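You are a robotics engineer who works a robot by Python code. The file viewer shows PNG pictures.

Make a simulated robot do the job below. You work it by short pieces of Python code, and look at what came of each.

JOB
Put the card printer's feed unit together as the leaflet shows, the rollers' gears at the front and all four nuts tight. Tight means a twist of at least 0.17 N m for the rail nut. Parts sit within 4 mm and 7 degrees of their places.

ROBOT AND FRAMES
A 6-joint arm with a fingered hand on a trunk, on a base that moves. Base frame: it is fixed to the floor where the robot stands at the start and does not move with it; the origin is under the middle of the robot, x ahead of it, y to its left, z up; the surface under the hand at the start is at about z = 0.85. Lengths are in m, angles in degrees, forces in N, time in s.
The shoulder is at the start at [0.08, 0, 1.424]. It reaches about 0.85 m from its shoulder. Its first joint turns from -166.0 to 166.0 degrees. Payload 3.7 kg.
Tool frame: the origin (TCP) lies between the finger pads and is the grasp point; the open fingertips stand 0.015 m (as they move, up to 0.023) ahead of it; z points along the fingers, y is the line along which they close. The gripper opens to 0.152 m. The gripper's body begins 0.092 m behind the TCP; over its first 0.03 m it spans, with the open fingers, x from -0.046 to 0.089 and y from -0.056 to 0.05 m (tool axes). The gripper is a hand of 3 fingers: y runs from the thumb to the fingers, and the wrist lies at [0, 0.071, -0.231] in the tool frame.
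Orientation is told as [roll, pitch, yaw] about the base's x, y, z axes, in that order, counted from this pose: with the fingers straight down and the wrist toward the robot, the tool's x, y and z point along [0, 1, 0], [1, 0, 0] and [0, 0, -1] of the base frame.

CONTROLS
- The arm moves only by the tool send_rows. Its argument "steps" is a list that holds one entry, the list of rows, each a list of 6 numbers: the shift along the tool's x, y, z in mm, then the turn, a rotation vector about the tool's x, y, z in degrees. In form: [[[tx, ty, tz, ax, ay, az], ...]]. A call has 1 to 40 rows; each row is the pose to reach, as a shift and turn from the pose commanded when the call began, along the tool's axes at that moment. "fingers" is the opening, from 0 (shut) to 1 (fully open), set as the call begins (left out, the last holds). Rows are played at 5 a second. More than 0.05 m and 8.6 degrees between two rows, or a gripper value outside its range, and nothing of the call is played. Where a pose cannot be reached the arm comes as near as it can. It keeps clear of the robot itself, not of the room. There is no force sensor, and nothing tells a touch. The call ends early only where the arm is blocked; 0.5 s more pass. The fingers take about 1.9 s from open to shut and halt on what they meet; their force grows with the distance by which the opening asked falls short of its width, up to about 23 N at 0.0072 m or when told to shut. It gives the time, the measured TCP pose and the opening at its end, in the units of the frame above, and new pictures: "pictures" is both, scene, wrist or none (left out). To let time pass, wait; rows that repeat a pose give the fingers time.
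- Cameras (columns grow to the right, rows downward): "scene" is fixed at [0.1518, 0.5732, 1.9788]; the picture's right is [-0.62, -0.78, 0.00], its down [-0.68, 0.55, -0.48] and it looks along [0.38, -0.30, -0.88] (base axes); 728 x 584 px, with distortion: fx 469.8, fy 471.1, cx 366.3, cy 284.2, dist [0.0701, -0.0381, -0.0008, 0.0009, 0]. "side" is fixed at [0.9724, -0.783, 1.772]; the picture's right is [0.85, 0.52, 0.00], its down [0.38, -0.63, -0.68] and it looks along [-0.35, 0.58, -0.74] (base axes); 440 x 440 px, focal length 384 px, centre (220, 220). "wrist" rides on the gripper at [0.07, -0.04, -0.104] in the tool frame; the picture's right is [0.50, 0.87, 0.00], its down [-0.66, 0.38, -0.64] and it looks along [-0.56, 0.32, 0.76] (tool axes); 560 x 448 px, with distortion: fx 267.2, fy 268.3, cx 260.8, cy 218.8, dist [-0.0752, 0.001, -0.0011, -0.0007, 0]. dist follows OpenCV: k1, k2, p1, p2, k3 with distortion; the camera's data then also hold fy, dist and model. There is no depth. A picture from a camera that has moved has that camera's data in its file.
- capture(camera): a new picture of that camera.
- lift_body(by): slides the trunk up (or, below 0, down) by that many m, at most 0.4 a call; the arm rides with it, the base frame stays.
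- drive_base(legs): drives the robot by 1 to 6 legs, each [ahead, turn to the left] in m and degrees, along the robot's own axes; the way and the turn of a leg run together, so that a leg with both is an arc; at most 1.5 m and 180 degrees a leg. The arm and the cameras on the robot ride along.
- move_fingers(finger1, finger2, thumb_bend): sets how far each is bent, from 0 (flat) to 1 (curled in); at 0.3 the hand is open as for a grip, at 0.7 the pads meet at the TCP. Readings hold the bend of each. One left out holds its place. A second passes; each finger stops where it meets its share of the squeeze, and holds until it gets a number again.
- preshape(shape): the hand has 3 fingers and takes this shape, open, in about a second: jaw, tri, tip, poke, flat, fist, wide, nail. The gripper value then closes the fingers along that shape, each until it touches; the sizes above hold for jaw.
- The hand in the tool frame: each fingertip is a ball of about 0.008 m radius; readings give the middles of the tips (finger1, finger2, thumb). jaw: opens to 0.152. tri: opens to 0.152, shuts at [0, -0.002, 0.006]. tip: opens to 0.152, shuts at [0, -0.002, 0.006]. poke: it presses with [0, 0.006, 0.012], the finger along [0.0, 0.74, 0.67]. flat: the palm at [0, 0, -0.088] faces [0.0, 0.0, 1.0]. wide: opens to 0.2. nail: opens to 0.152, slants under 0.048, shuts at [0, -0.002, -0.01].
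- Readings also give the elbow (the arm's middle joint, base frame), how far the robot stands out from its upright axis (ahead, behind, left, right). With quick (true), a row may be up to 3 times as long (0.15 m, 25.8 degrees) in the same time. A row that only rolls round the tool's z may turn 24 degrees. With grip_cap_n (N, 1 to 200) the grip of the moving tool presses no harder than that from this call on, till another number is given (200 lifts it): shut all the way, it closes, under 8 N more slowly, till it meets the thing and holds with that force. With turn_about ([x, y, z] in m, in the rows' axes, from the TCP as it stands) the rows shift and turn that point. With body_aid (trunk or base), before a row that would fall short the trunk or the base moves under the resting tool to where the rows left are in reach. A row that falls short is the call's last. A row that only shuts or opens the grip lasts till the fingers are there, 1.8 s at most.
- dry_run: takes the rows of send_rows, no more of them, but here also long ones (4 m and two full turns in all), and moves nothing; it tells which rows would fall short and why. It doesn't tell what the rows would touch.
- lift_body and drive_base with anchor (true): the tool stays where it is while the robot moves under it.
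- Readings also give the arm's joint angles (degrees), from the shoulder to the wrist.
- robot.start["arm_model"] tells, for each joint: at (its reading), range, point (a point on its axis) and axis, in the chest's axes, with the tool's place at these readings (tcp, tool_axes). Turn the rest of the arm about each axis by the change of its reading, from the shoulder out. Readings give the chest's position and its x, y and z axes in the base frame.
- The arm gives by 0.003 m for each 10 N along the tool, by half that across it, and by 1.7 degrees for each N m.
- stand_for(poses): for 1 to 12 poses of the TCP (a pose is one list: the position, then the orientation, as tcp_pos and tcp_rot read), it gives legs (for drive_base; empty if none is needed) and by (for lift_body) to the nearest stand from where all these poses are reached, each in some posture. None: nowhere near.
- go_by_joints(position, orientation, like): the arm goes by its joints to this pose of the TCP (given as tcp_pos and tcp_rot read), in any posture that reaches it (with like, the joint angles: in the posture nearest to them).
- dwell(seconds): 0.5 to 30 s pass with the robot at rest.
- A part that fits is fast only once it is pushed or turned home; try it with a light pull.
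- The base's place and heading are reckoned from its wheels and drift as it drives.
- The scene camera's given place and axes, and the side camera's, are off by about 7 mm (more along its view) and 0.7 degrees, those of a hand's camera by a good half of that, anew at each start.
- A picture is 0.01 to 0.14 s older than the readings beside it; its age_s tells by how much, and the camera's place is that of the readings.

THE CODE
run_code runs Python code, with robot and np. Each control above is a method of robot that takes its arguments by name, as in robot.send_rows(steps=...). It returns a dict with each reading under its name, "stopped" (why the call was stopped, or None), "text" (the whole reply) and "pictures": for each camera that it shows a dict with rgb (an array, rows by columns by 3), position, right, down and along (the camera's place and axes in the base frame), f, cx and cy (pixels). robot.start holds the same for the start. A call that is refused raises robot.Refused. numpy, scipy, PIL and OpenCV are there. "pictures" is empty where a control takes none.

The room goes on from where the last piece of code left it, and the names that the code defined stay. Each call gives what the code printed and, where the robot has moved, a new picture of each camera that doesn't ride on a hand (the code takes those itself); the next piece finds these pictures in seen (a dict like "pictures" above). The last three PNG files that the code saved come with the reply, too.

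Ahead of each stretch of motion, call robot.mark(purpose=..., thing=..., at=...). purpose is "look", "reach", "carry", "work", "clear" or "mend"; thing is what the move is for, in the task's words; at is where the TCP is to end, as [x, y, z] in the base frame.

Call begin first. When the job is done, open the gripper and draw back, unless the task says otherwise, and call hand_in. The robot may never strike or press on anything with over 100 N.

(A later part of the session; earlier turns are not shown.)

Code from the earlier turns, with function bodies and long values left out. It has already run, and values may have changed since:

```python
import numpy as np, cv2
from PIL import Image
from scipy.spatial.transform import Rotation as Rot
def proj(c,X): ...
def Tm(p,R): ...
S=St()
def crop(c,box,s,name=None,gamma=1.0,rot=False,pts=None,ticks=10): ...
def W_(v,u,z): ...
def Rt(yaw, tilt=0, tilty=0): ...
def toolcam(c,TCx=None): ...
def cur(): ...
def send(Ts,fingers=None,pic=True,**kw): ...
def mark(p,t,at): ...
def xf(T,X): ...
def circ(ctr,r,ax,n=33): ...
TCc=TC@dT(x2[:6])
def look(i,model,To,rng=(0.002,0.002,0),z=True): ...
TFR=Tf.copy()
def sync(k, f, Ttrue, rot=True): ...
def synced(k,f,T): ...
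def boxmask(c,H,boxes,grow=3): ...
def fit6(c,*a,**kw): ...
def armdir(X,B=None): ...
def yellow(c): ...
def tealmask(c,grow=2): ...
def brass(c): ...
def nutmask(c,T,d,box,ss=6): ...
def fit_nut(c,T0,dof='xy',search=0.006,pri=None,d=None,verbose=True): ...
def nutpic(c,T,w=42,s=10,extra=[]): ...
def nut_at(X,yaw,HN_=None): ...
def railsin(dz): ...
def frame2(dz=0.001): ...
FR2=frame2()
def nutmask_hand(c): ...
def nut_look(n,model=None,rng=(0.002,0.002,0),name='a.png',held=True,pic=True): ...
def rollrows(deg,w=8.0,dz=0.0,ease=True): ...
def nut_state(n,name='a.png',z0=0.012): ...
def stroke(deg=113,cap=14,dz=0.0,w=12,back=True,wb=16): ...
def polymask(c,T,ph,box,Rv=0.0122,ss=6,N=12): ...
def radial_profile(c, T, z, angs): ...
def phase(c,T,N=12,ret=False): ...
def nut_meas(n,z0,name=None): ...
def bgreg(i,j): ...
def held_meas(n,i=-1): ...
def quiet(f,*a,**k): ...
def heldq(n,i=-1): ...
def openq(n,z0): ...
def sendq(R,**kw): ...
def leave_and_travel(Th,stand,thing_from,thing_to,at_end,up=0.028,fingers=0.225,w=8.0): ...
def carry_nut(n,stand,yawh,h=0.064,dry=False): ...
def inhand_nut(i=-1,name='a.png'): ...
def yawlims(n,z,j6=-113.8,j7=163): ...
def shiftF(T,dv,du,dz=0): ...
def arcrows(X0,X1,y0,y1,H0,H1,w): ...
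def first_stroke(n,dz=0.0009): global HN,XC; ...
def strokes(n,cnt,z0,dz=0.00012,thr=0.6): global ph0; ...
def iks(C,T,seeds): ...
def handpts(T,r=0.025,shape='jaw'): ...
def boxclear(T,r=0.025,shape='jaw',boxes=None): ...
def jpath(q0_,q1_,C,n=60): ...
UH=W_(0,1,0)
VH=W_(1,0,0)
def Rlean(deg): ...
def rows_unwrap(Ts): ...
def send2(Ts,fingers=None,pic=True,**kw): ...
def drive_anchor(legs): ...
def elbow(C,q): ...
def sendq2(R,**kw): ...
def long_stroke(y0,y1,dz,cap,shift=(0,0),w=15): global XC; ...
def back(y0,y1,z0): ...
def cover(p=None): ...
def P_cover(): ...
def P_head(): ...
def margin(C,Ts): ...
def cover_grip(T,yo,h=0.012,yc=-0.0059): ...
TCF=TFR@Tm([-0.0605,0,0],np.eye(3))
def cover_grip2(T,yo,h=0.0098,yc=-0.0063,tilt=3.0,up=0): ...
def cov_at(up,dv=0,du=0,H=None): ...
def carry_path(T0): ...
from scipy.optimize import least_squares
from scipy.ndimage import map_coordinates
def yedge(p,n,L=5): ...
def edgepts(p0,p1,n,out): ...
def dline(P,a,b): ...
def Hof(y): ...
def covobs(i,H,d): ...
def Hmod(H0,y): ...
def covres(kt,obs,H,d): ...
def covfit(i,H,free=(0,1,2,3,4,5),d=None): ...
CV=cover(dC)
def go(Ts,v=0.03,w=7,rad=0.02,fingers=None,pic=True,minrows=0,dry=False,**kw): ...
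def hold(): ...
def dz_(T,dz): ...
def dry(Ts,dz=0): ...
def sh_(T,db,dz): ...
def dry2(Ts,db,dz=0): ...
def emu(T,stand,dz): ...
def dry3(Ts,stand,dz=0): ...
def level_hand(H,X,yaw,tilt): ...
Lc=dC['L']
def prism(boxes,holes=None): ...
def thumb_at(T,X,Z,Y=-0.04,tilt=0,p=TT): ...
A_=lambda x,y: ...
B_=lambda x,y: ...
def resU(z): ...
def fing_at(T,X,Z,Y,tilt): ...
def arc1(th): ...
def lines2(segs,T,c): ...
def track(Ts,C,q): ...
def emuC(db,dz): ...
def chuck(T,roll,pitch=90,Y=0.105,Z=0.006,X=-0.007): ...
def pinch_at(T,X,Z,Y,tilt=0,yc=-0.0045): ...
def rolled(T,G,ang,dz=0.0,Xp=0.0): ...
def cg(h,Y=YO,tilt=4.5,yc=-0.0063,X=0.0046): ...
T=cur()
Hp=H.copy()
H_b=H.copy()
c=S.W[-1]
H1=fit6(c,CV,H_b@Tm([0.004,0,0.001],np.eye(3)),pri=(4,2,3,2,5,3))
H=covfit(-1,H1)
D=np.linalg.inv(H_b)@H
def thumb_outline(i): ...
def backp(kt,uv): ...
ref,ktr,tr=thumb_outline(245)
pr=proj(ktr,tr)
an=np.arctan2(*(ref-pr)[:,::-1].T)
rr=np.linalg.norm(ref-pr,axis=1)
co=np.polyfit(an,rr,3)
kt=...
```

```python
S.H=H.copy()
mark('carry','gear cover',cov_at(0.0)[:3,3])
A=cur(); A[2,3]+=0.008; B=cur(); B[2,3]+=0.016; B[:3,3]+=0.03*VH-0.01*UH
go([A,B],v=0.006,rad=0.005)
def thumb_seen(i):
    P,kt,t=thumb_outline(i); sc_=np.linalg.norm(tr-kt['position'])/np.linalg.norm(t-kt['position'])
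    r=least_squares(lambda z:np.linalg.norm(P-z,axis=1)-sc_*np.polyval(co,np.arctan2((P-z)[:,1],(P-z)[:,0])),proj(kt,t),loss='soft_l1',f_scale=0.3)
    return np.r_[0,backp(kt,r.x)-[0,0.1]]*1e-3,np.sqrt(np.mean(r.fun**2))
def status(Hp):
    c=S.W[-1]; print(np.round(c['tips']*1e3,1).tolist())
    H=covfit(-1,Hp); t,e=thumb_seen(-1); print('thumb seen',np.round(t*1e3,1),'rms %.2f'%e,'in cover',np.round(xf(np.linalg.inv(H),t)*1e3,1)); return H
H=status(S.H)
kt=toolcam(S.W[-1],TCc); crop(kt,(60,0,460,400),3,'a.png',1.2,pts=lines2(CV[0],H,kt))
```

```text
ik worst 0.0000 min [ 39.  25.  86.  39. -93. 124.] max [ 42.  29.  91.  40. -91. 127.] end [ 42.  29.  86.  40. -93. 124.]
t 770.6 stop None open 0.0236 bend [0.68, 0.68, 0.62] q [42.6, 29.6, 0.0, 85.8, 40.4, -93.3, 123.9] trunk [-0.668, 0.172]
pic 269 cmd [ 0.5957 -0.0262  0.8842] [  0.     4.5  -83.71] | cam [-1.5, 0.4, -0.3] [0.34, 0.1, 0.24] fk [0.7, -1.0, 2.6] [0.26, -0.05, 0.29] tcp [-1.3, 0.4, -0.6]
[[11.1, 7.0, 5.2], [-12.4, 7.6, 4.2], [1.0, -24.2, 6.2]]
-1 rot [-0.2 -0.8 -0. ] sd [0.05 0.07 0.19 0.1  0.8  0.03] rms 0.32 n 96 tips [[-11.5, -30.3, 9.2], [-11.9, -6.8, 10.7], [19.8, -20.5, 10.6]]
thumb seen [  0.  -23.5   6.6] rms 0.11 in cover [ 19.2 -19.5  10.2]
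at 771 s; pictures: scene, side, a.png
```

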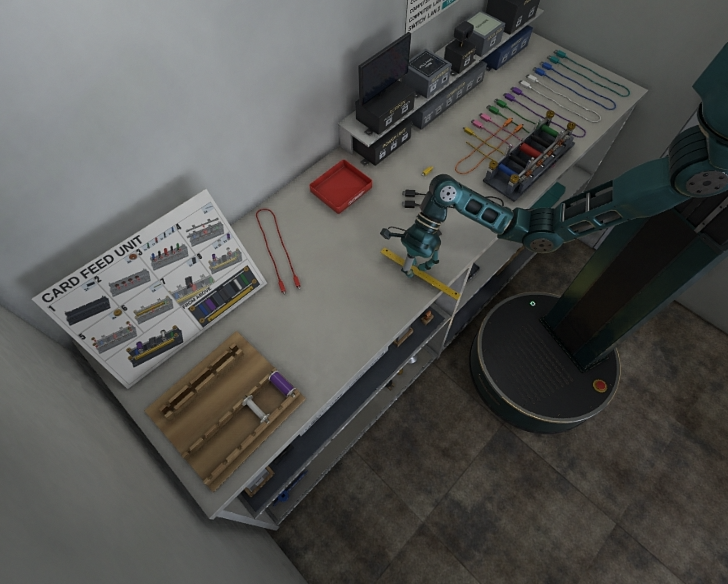

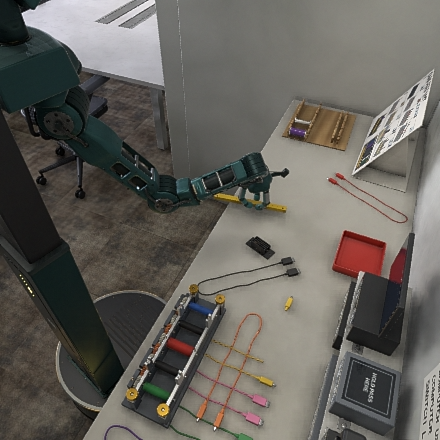

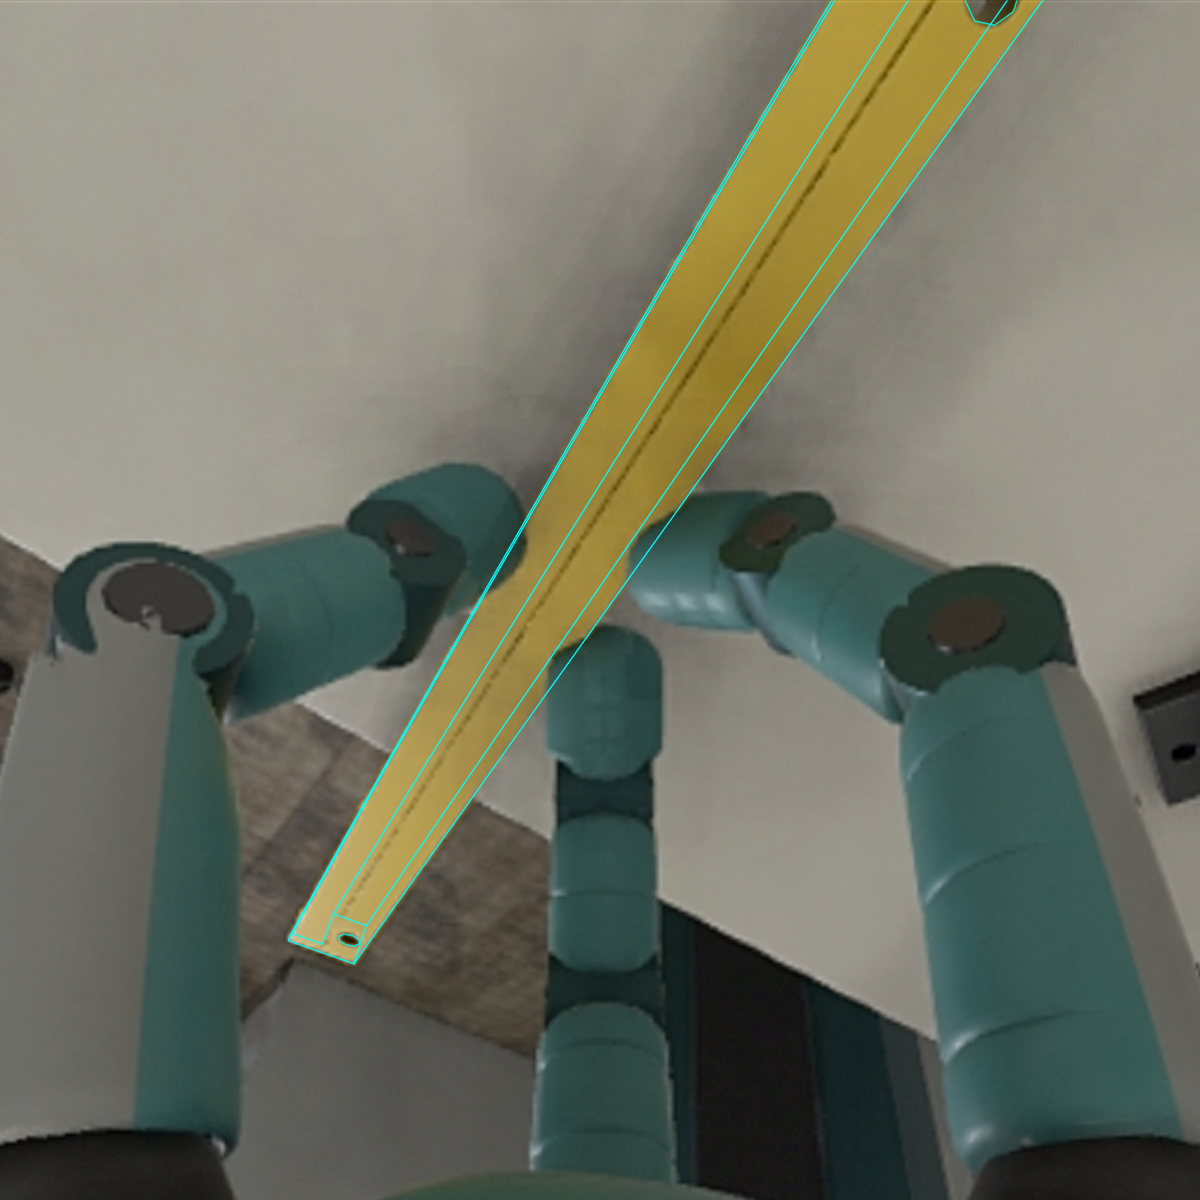

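```python
S.H=H.copy()
A=cur(); A[2,3]=0.945; A[:3,3]+=0.015*VH-0.015*UH
M=Tm(W_(0.645,-0.28,0.975),Rt(-136,4.5))
go([A,M,cov_at(0.058,0.045,0.05),cov_at(0.048,0.004,0)],v=0.03,w=6,rad=[0.035,0.12,0.03])
print([l for l in S.last['text'].split('\n') if 'reach' in l])
H=status(S.H)
c=S.W[-1]; boxmask(c,H,CV[1])
k,f=look(-1,FR2,TFR,(0.014,0.014,2))
crop(k,(0,0,560,448),3,'a.png',1.3,pts=lines2(FR2[0],f.T,k)+lines2(CV[0],k['Tw']@H,k))
```

```text
ik worst 0.0000 min [  43.   22.   88.   26. -106.  125.] max [119.  32. 124.  41. -95. 160.] end [ 119.   23.  119.   31. -105.  154.]
t 775.7 stop None open 0.0237 bend [0.68, 0.68, 0.62] q [118.9, 22.9, 0.0, 117.9, 31.4, -104.7, 153.9] trunk [-0.668, 0.172]
pic 270 cmd [ 0.547  -0.5947  0.9654] [  -1.25    3.99 -181.9 ] | cam [-0.5, -1.1, -2.8] [0.07, -0.31, 0.08] fk [1.4, -2.8, -0.6] [0.0, -0.26, 0.16] tcp [-0.3, -1.6, -3.0]
[]
[[11.1, 7.0, 5.2], [-12.7, 6.6, 3.9], [1.0, -24.2, 6.2]]
-1 rot [ 0.1 -2.4  0.3] sd [0.06 0.09 0.25 0.13 0.87 0.04] rms 0.31 n 91 tips [[-11.5, -30.1, 9.5], [-10.7, -6.3, 11.3], [19.9, -20.5, 9.6]]
thumb seen [  0.  -23.8   6.7] rms 0.41 in cover [ 19.5 -19.5   9.1]
fit 0.748 median 0.235 dv,du mm [-1.3  3. ] yaw 0.44 dz [4.] n [209]
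at 776 s; pictures: scene, side, a.png
```

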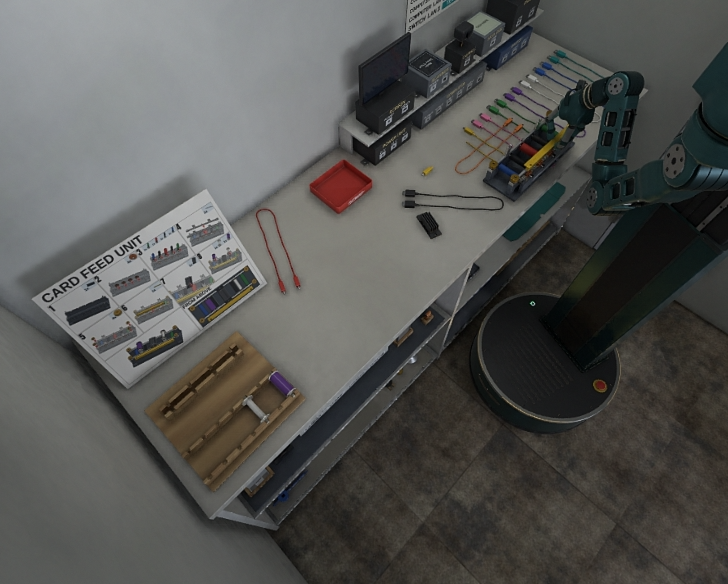

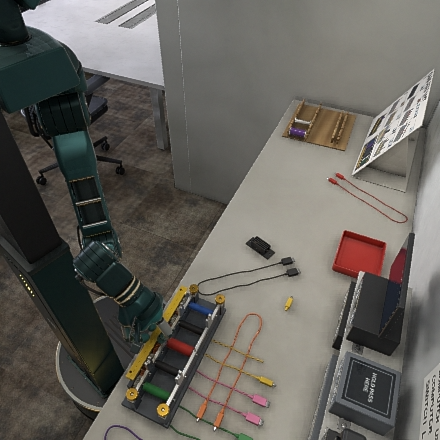

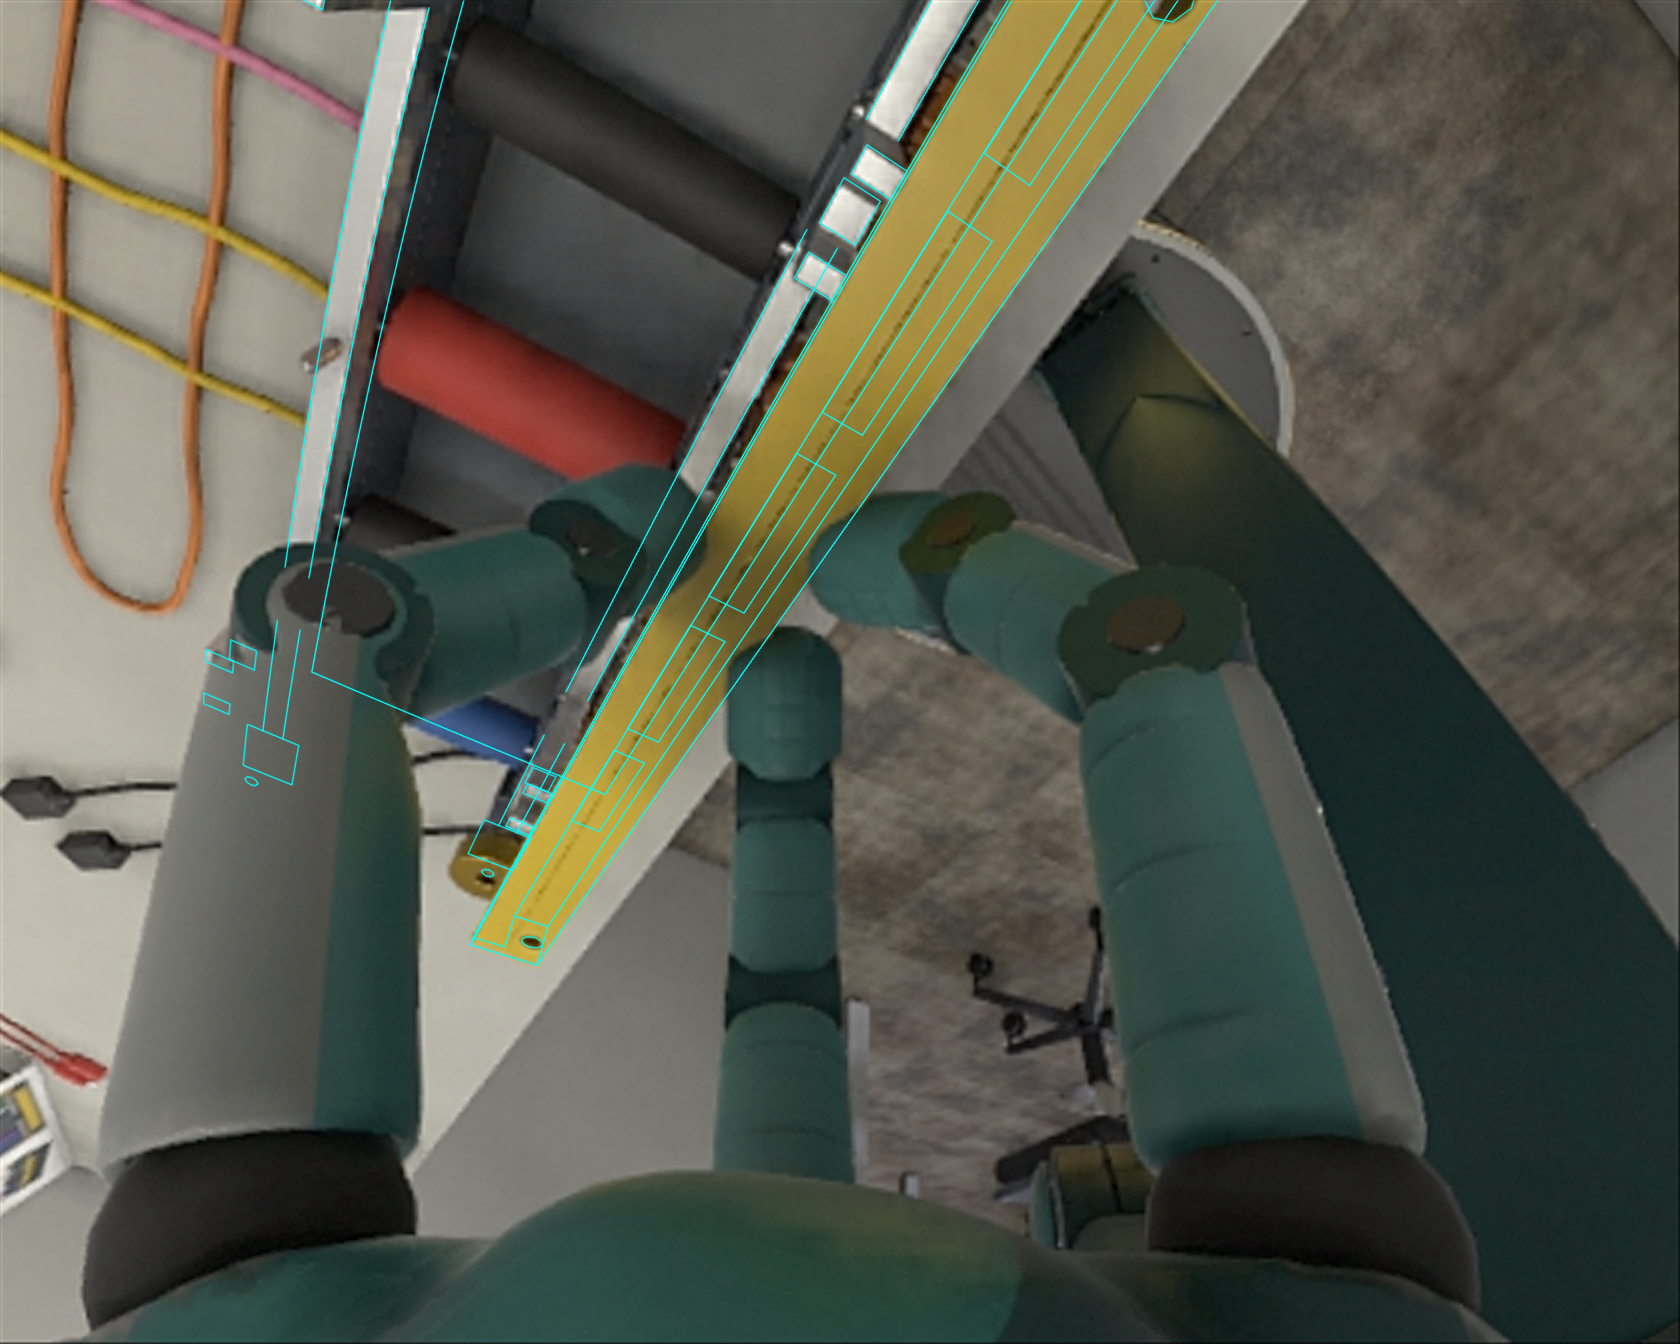

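```python
kk,ff=k,f
ims=[]
for i,Hh in ((269,S.H),(270,H)):
    kt=toolcam(S.W[i],TCc)
    ims.append(np.vstack([crop(kt,(150,295,200,330),16,None,1.2,pts=[xf(S.H,np.array(p_)) for p_ in ((0.014,Lc,0.012),(-0.00485,Lc,0.012),(0,0.112,0.012))]),crop(kt,(200,150,250,200),16,None,1.3,pts=[xf(S.H,np.array([[0.014,-0.06,0.012],[0.014,0.03,0.012]]))]),crop(kt,(360,0,410,25),16,None,1.2,pts=[xf(S.H,circ((0,-0.112,0.012),0.0029,2))])]))
Image.fromarray(np.hstack(ims)).save('a.png')
print(np.round(np.linalg.inv(TFR)@TCF,4))
```

```text
[[ 1.     -0.      0.     -0.0605]
 [ 0.      1.      0.      0.    ]
 [ 0.      0.      1.      0.    ]
 [ 0.      0.      0.      1.    ]]
at 776 s; pictures: a.png
```

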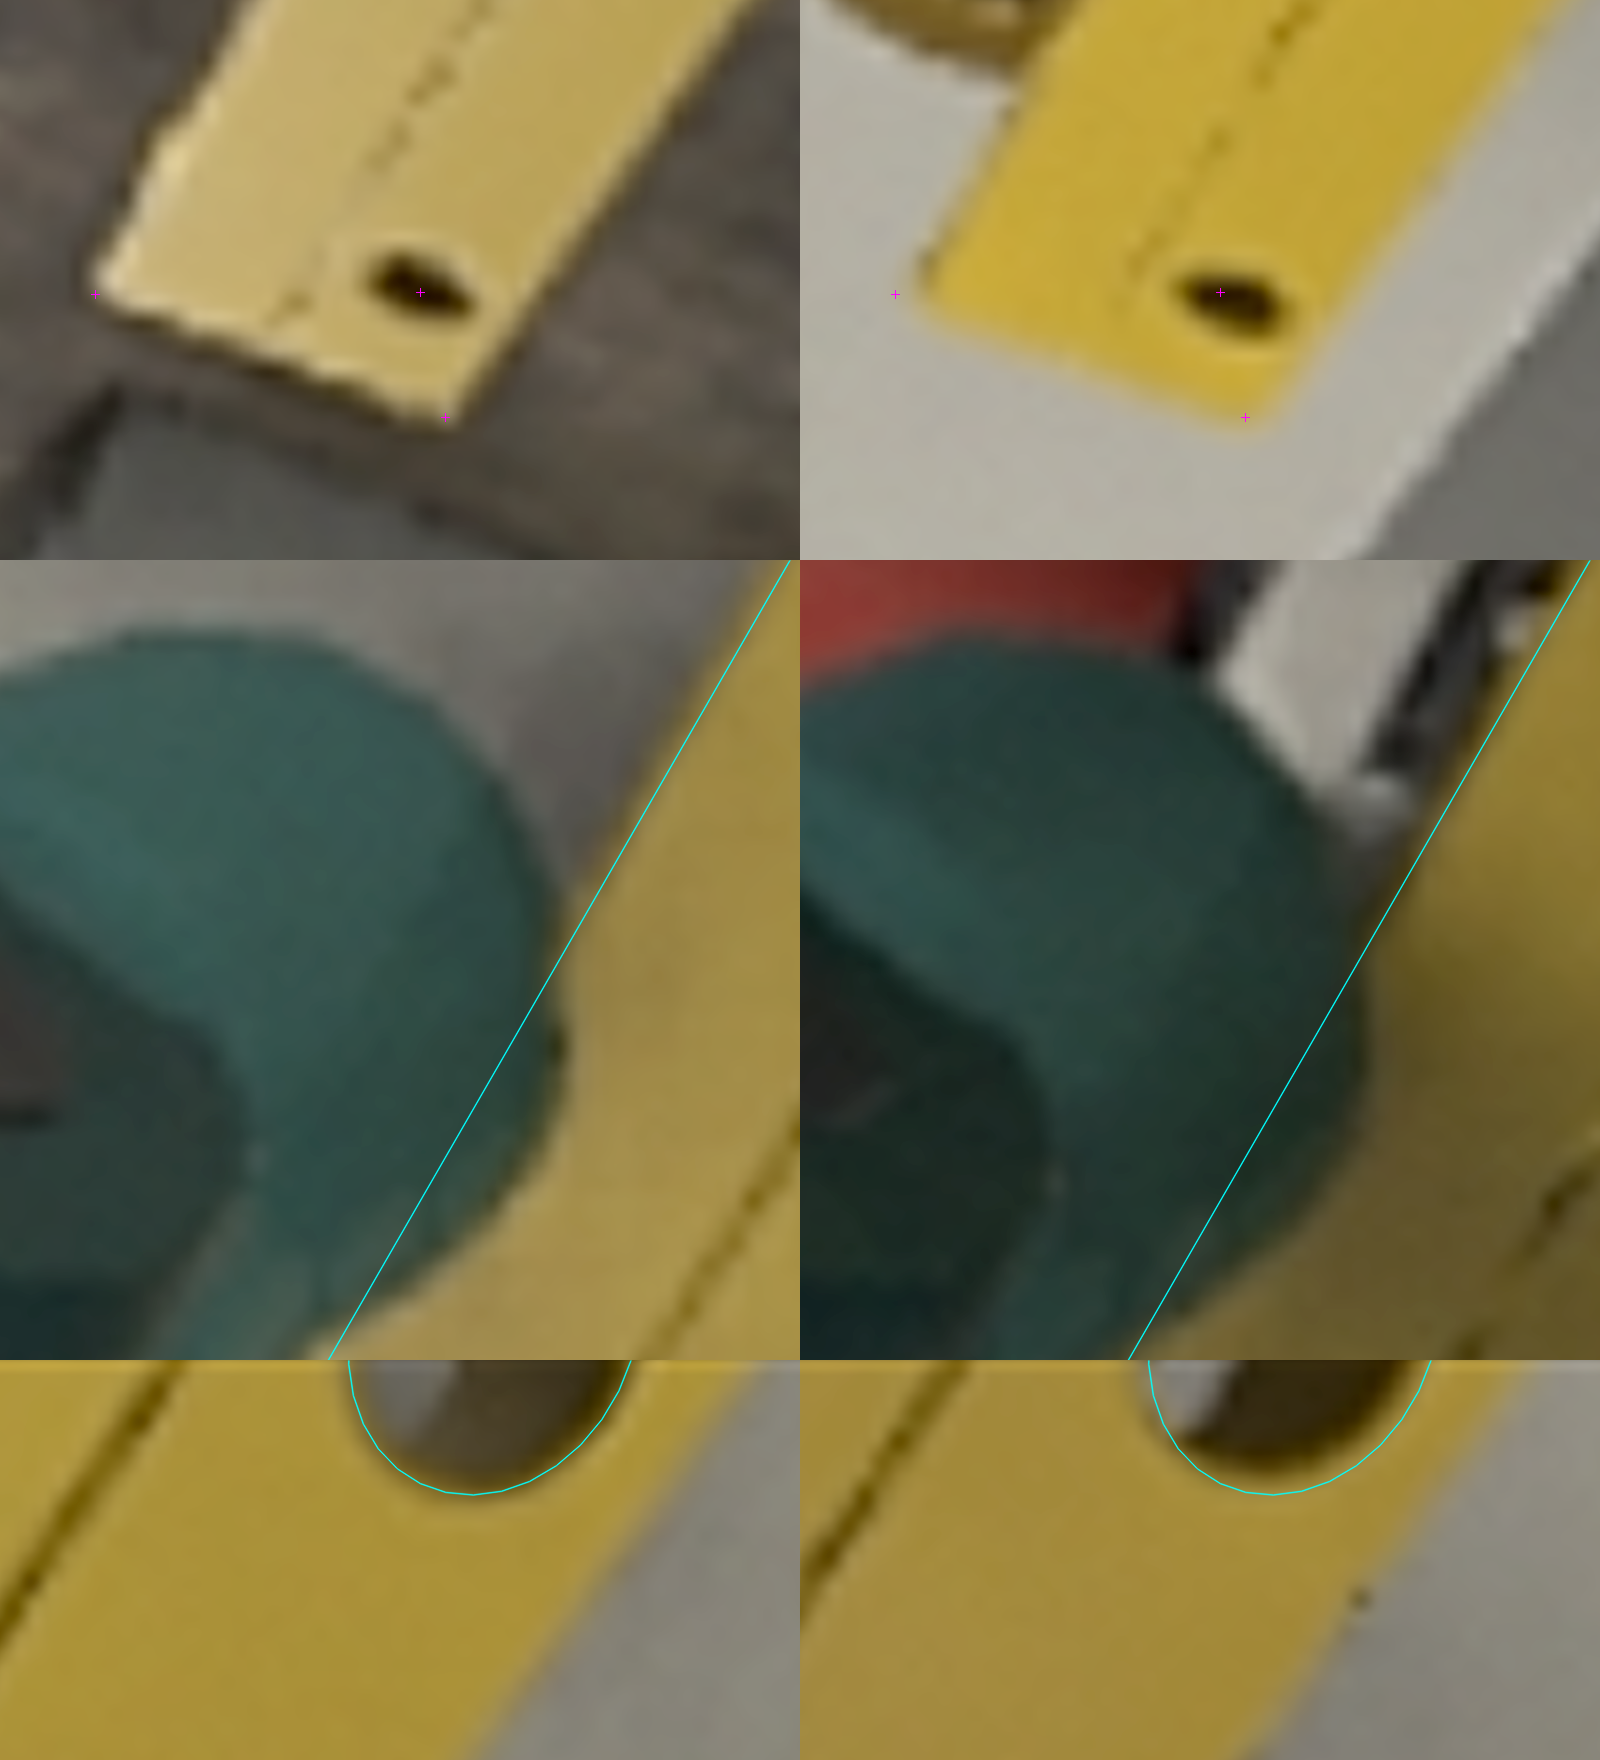

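```python
H=covfit(270,S.H@Tm([0,0,0],Rot.from_euler('y',-0.8,degrees=True).as_matrix()),(0,1,2,3,5)); S.H=H
sync(kk,ff,TFR)
go([cov_at(0.038,-0.0005),cov_at(0.0145)],v=0.009,w=2,rad=0.006)
def align():
    H=covfit(-1,S.H,(0,1,2,3,5)); Hf=covfit(-1,S.H)
    c=S.W[-1]; boxmask(c,H,CV[1])
    k,f=look(-1,FR2,TFR,(0.002,0.002,0.3)); k2=synced(k,f,TFR)
    Tc=np.linalg.inv(TCF)@k2['Tw']@H
    print('holes rel pins (v,u,z)',np.round(xf(Tc,np.array([[0,-0.112,0],[0,0.112,0]]))*1e3-[[0,-112,0],[0,112,0]],2).tolist(),'rot',np.round(np.degrees(Rot.from_matrix(Tc[:3,:3]).as_rotvec()),2))
    print('tips rel cover seat',np.round(xf(np.linalg.inv(TCF)@k2['Tw'],c['tips'])*1e3,1).tolist())
    crop(k2,(0,0,460,360),4,'a.png',1.3,pts=lines2(FR2[0],TFR,k2))
    return H,k,f
H,k,f=align()
```

```text
270 rot [0.2 0.  0.3] sd [0.05 0.08 0.18 0.1  0.03] rms 0.31 n 90 tips [[-11.4, -30.0, 9.4], [-10.7, -6.3, 11.2], [20.0, -20.5, 10.3]]
base [ 0.1956 -0.4141  0.    ] 71.93 object seen higher by mm 4.0
sync shift mm [ 0.3 -1.3 -5.2] [ 0.03 -0.28  0.12]
ik worst 0.0000 min [ 119.   19.  117.   30. -104.  150.] max [ 119.   22.  118.   31. -100.  153.] end [ 119.   19.  117.   30. -100.  150.]
t 777.2 stop None open 0.0237 bend [0.68, 0.68, 0.62] q [118.7, 19.3, 0.0, 116.7, 29.8, -101.4, 151.1] trunk [-0.668, 0.172]
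pic 271 cmd [ 0.5432 -0.5944  0.9319] [  -1.06    3.2  -182.2 ] | cam [-0.7, 0.5, 1.6] [0.4, -0.01, 0.06] fk [0.7, -0.9, 4.5] [0.34, 0.07, -0.05] tcp [-2.0, 0.6, 3.7]
-1 rot [ 0.1  0.  -0. ] sd [0.02 0.03 0.08 0.05 0.01] rms 0.15 n 91 tips [[-11.3, -29.9, 9.8], [-10.6, -6.2, 11.6], [20.1, -20.4, 10.8]]
-1 rot [ 0.  -1.1 -0. ] sd [0.03 0.04 0.11 0.05 0.42 0.02] rms 0.14 n 91 tips [[-11.3, -30.0, 9.9], [-10.6, -6.2, 11.7], [20.0, -20.4, 10.2]]
fit 0.678 median 0.267 dv,du mm [ 0.1 -0. ] yaw 0.04 dz [1.5] n [221]
holes rel pins (v,u,z) [[-0.36, -0.01, 14.31], [-0.06, -0.02, 15.03]] rot [ 0.18  0.36 -0.08]
tips rel cover seat [[-11.5, -30.0, 24.5], [-10.7, -6.2, 26.3], [19.9, -20.4, 25.2]]
at 777 s; pictures: scene, side, a.png
```

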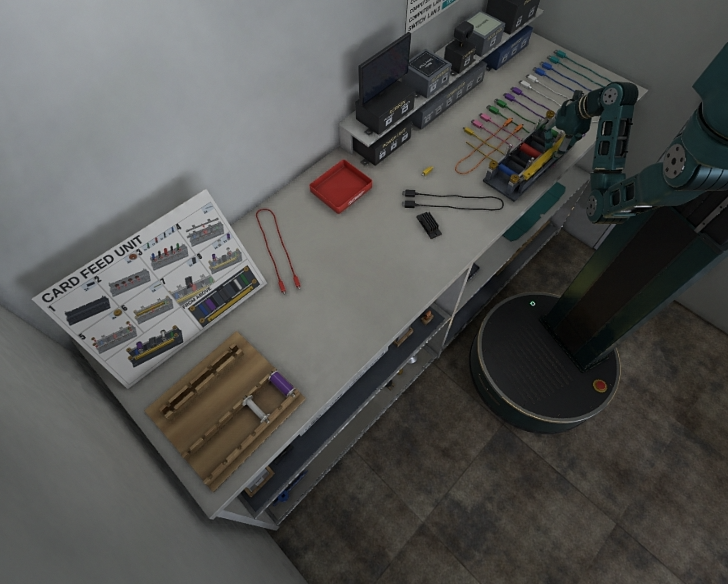

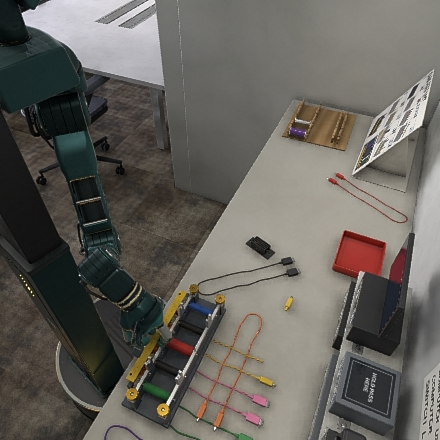

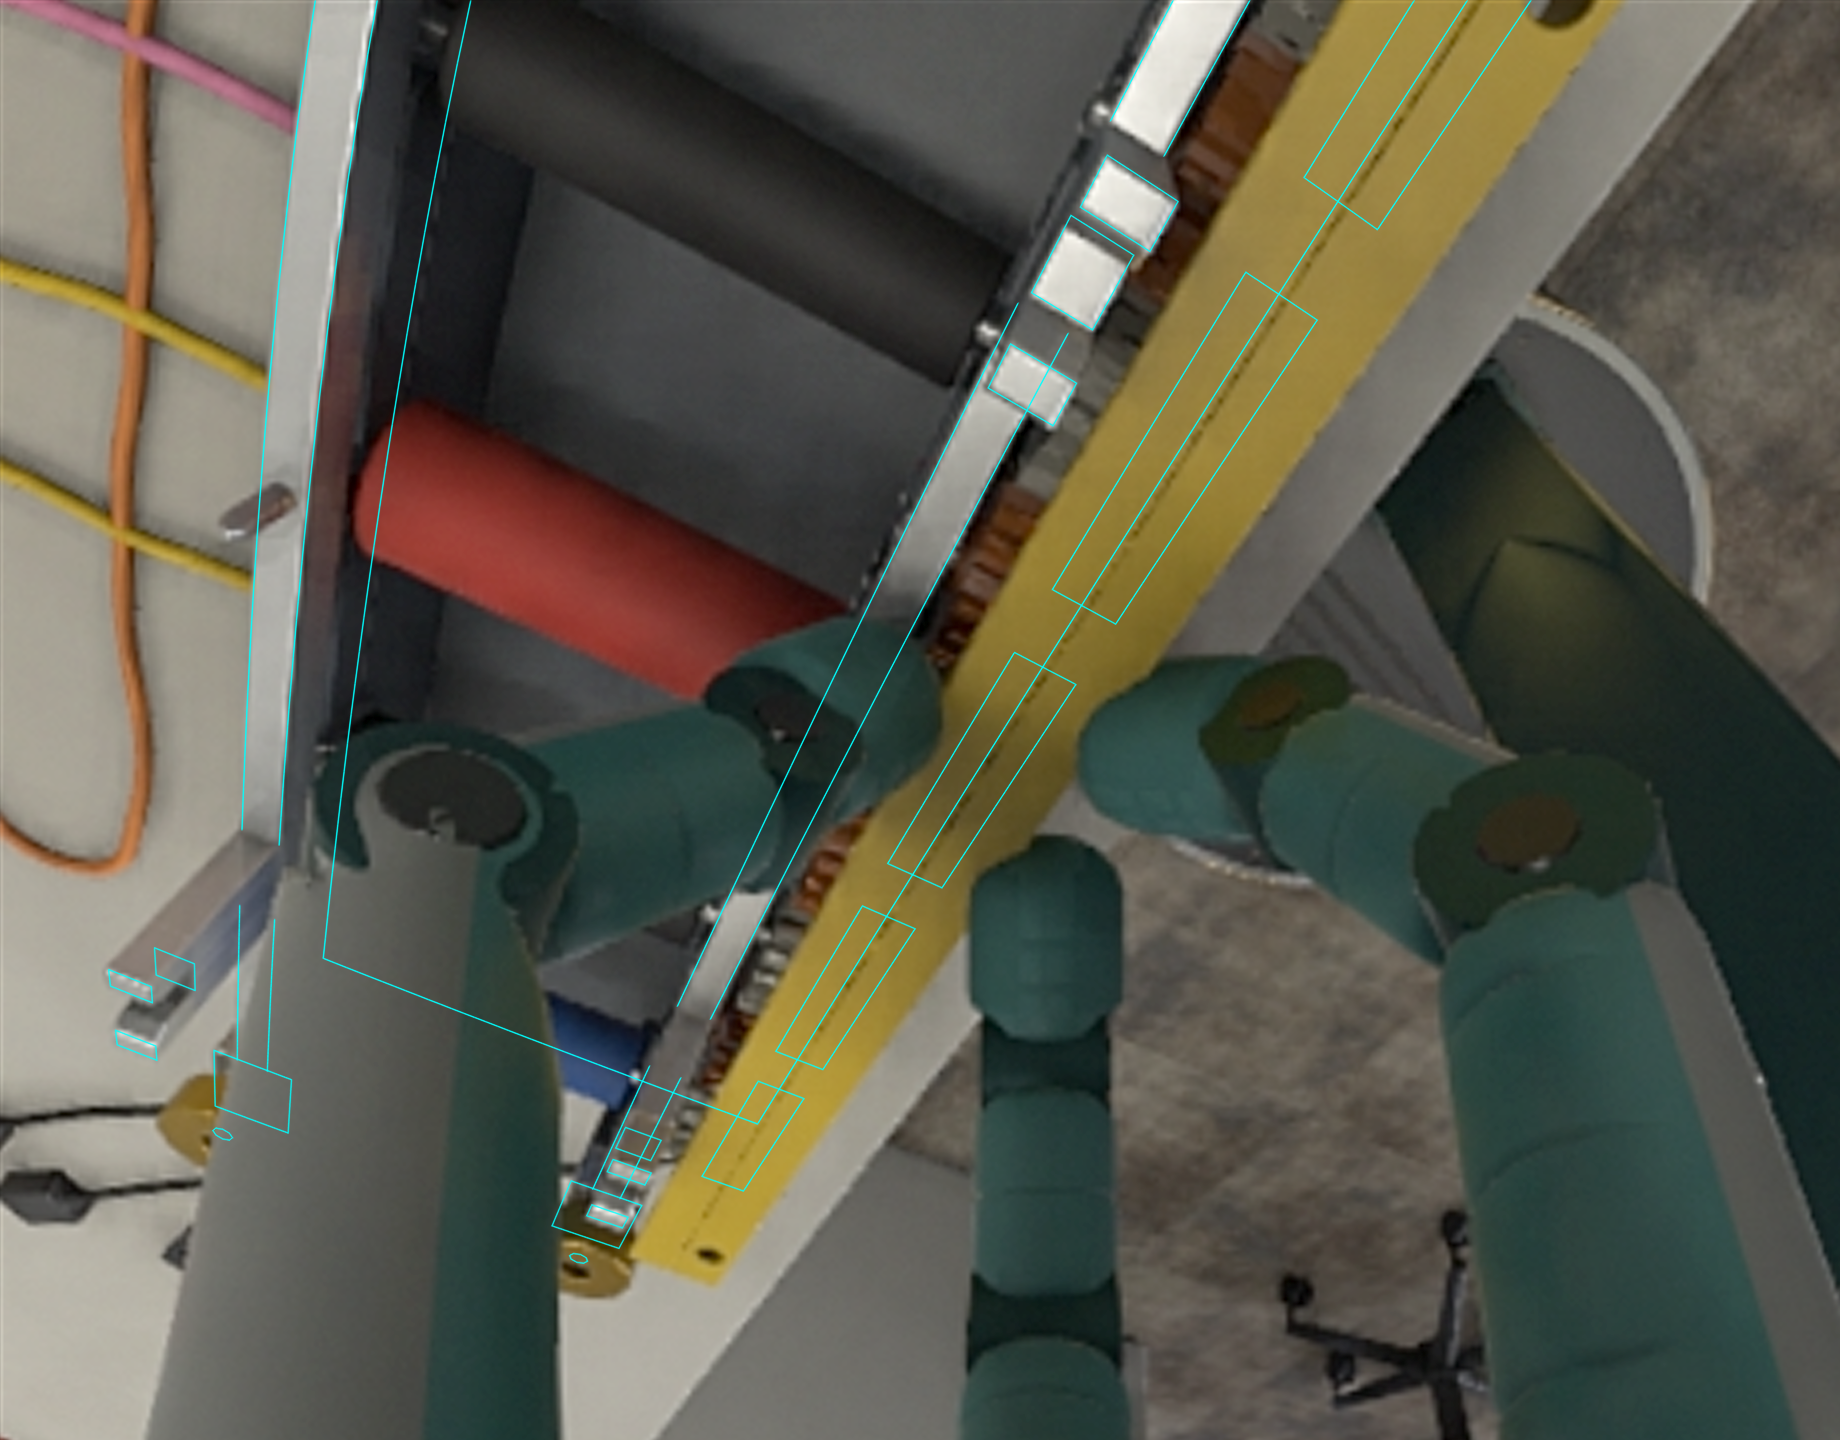

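```python
S.H=H
T=shiftF(cur(),0.0001,0,-0.0075)
go([T],v=0.002)
H,k,f=align()
```

```text
ik worst 0.0000 min [ 119.   18.  116.   30. -100.  150.] max [119.  18. 116.  30. -99. 150.] end [119.  18. 116.  30. -99. 150.]
t 778.7 stop None open 0.0234 bend [0.68, 0.68, 0.62] q [118.7, 18.5, 0.0, 115.9, 29.6, -100.0, 150.3] trunk [-0.668, 0.172]
pic 272 cmd [ 0.5433 -0.5944  0.9244] [  -1.06    3.2  -182.2 ] | cam [-0.9, -0.5, 2.3] [0.37, 0.07, -0.07] fk [0.4, -0.9, 4.1] [0.34, 0.1, -0.09] tcp [-1.0, 0.7, 1.3]
-1 rot [0.2 0.  0.1] sd [0.05 0.08 0.17 0.1  0.03] rms 0.30 n 92 tips [[-11.3, -29.9, 9.9], [-10.6, -6.2, 11.5], [20.1, -20.4, 10.8]]
-1 rot [ 0.2 -0.9  0.1] sd [0.05 0.08 0.21 0.11 0.78 0.03] rms 0.30 n 92 tips [[-11.4, -29.9, 10.0], [-10.6, -6.2, 11.6], [20.0, -20.4, 10.4]]
fit 0.68 median 0.307 dv,du mm [ 0.3 -0.5] yaw -0.01 dz [1.5] n [220]
holes rel pins (v,u,z) [[-0.15, 0.11, 6.58], [0.08, 0.11, 8.0]] rot [ 0.36  0.37 -0.06]
tips rel cover seat [[-11.3, -29.9, 17.1], [-10.5, -6.1, 18.8], [20.1, -20.4, 17.8]]
at 779 s; pictures: scene, side, a.png
```

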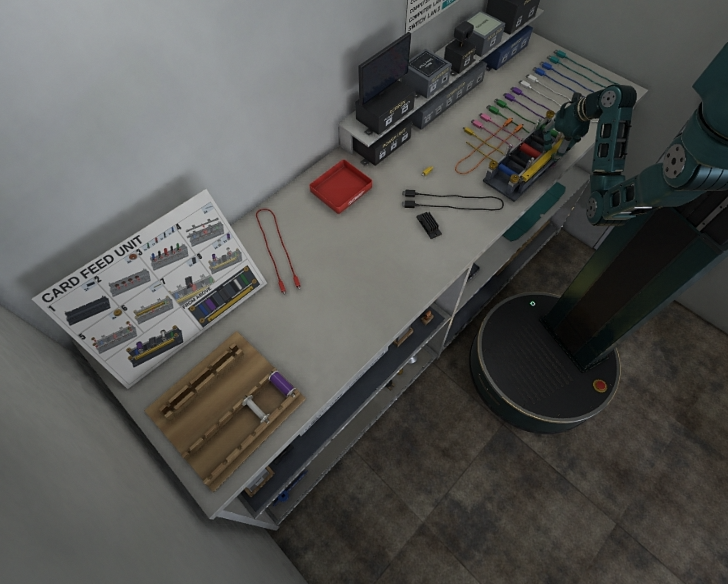

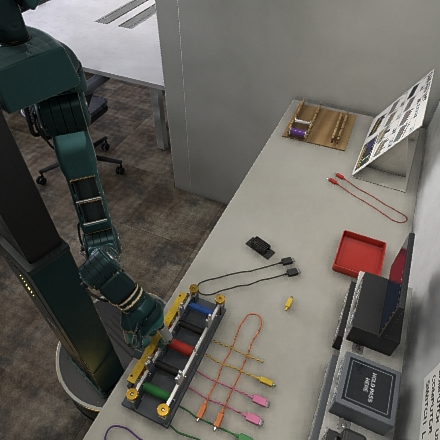

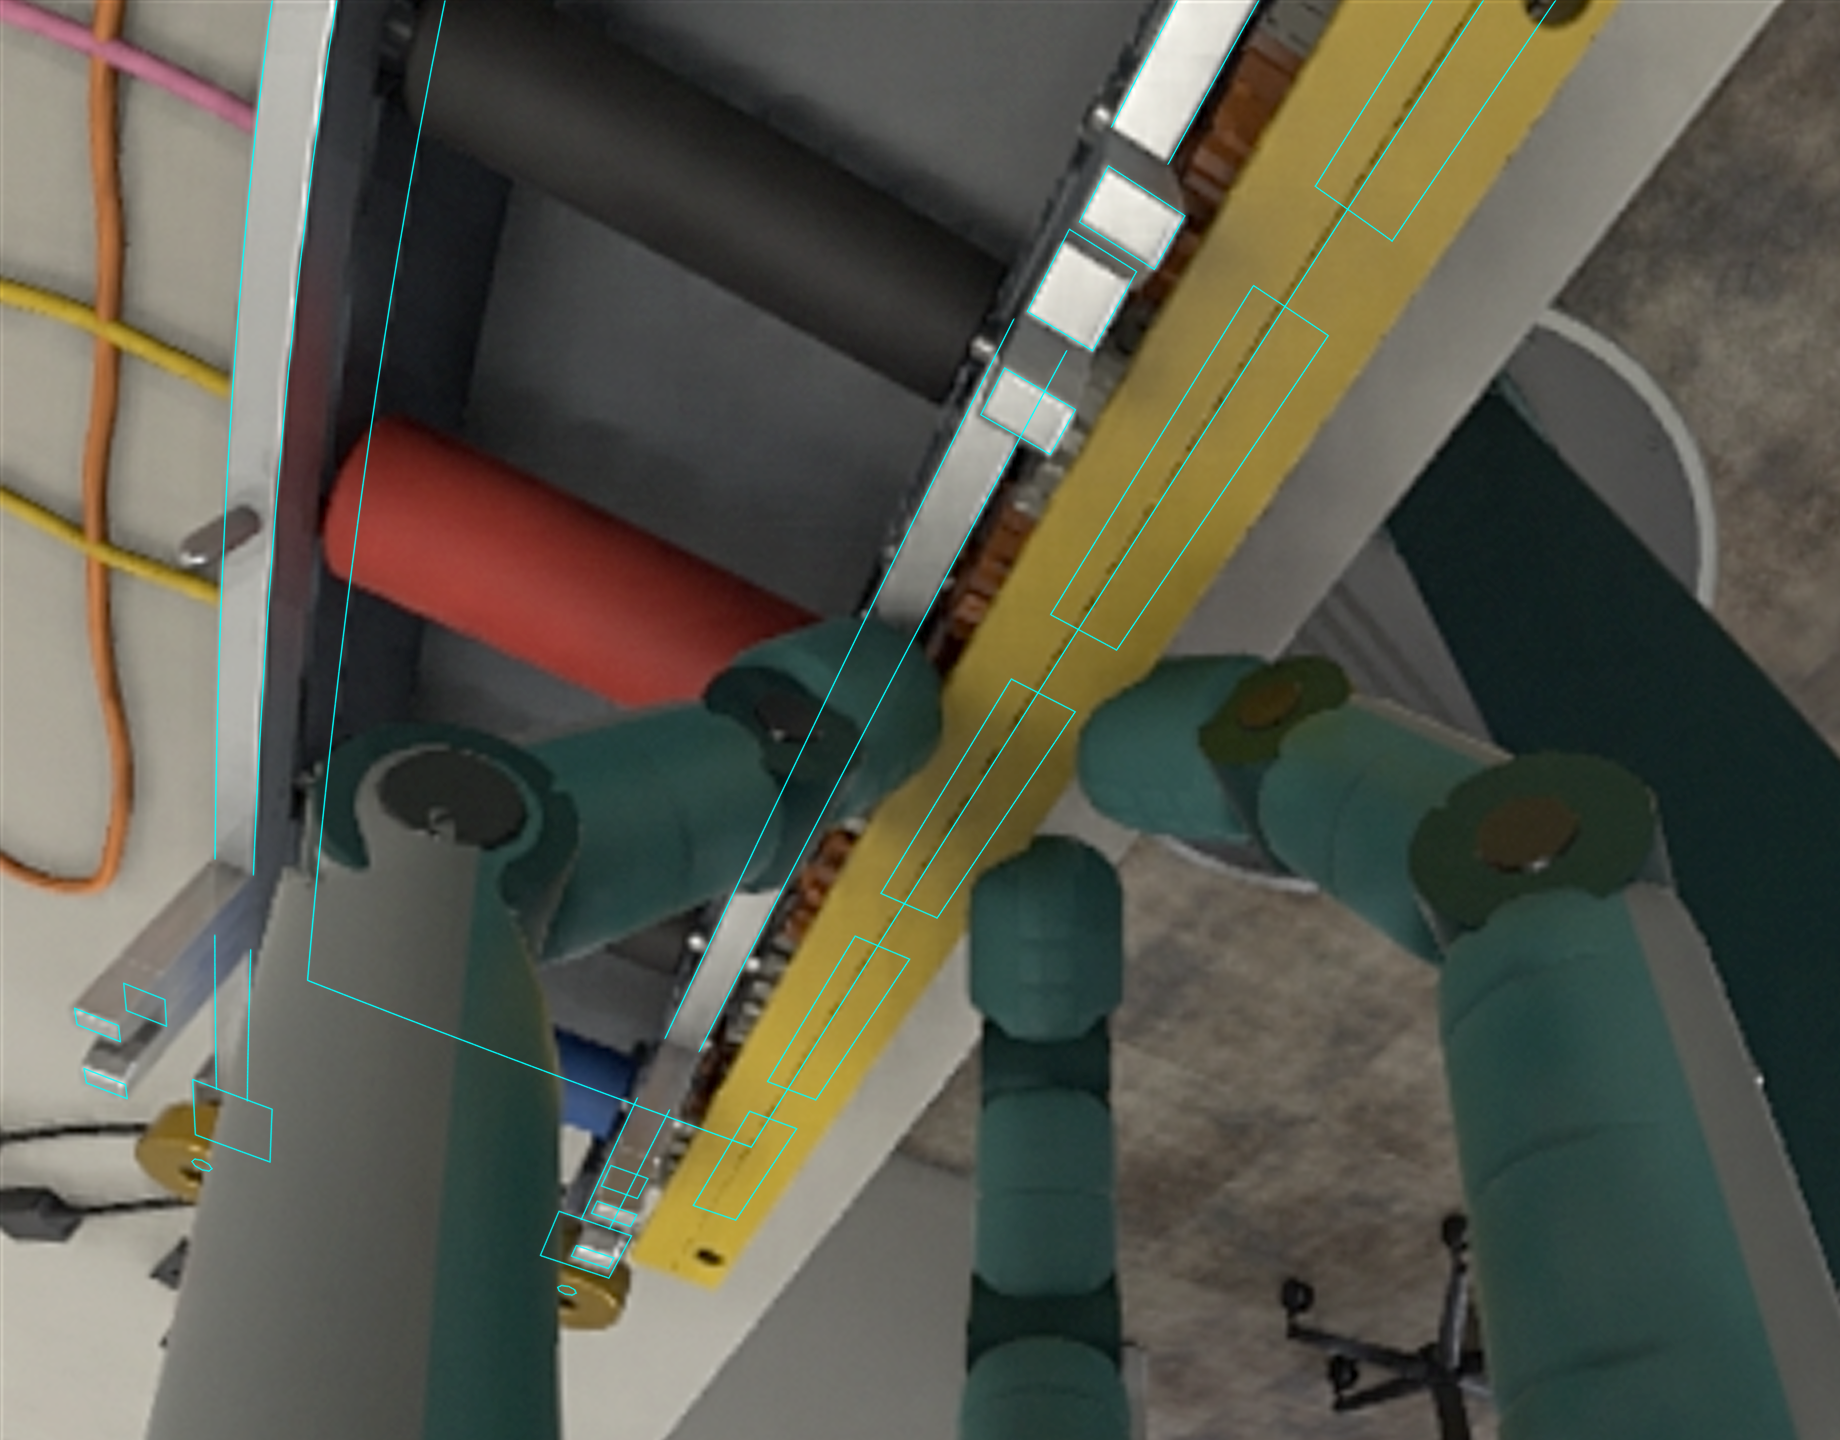

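```python
T=shiftF(cur(),0.0003,0,-0.0004)
mark('clear','gear cover',T[:3,3])
send([T]*3,fingers=0.295)
k,f=look(-1,FR2,TFR,(0.002,0.002,0.3)); k2=synced(k,f,TFR)
H0=np.linalg.inv(k2['Tw'])@TCF
best=None
for up in (0,0.003,0.006):
    H=fit6(S.W[-1],CV,H0@Tm([0,0,up],np.eye(3)),pri=(2,2,4,2,5,1))
H=covfit(-1,H); Tc=np.linalg.inv(TCF)@k2['Tw']@H
print('holes rel pins',np.round(xf(Tc,np.array([[0,-0.112,0],[0,0.112,0]]))*1e3-[[0,-112,0],[0,112,0]],2).tolist(),'rot',np.round(np.degrees(Rot.from_matrix(Tc[:3,:3]).as_rotvec()),2))
crop(k2,(0,0,460,360),4,'a.png',1.3,pts=lines2(CV[0],TCF,k2))
```

```text
t 780.3 stop None open 0.045 bend [0.59, 0.59, 0.58] q [118.7, 18.5, 0.0, 115.9, 29.7, -100.0, 150.3] trunk [-0.668, 0.172]
pic 273 cmd [ 0.5436 -0.5944  0.924 ] [  -1.06    3.2  -182.2 ] | cam [-1.0, -0.2, 2.7] [0.37, 0.05, -0.07] fk [0.7, -0.7, 4.6] [0.31, 0.04, -0.02] tcp [-1.1, 0.9, 1.6]
fit 0.452 median 0.243 dv,du mm [-0.1 -0.3] yaw 0.45 dz [2.3] n [429]
in hand: mm [ 0.32 -0.55 -1.2 ] deg [ 0.24  1.76 -0.31] score 0.579
in hand: mm [ 0.43 -0.61 -4.09] deg [ 0.18  1.31 -0.3 ] score 0.58
in hand: mm [ 0.83 -0.46 -5.6 ] deg [ 1.04  0.6  -0.45] score 0.561
-1 rot [-1.1 -4.   0.3] sd [0.08 0.13 0.3  0.15 0.96 0.05] rms 0.31 n 88 tips [[-20.2, -43.6, 16.6], [-18.2, 8.1, 17.4], [25.1, -18.8, 16.7]]
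holes rel pins [[1.05, -0.55, -0.43], [1.65, -0.55, -0.89]] rot [-0.12 -3.39 -0.15]
at 780 s; pictures: scene, side, a.png
```

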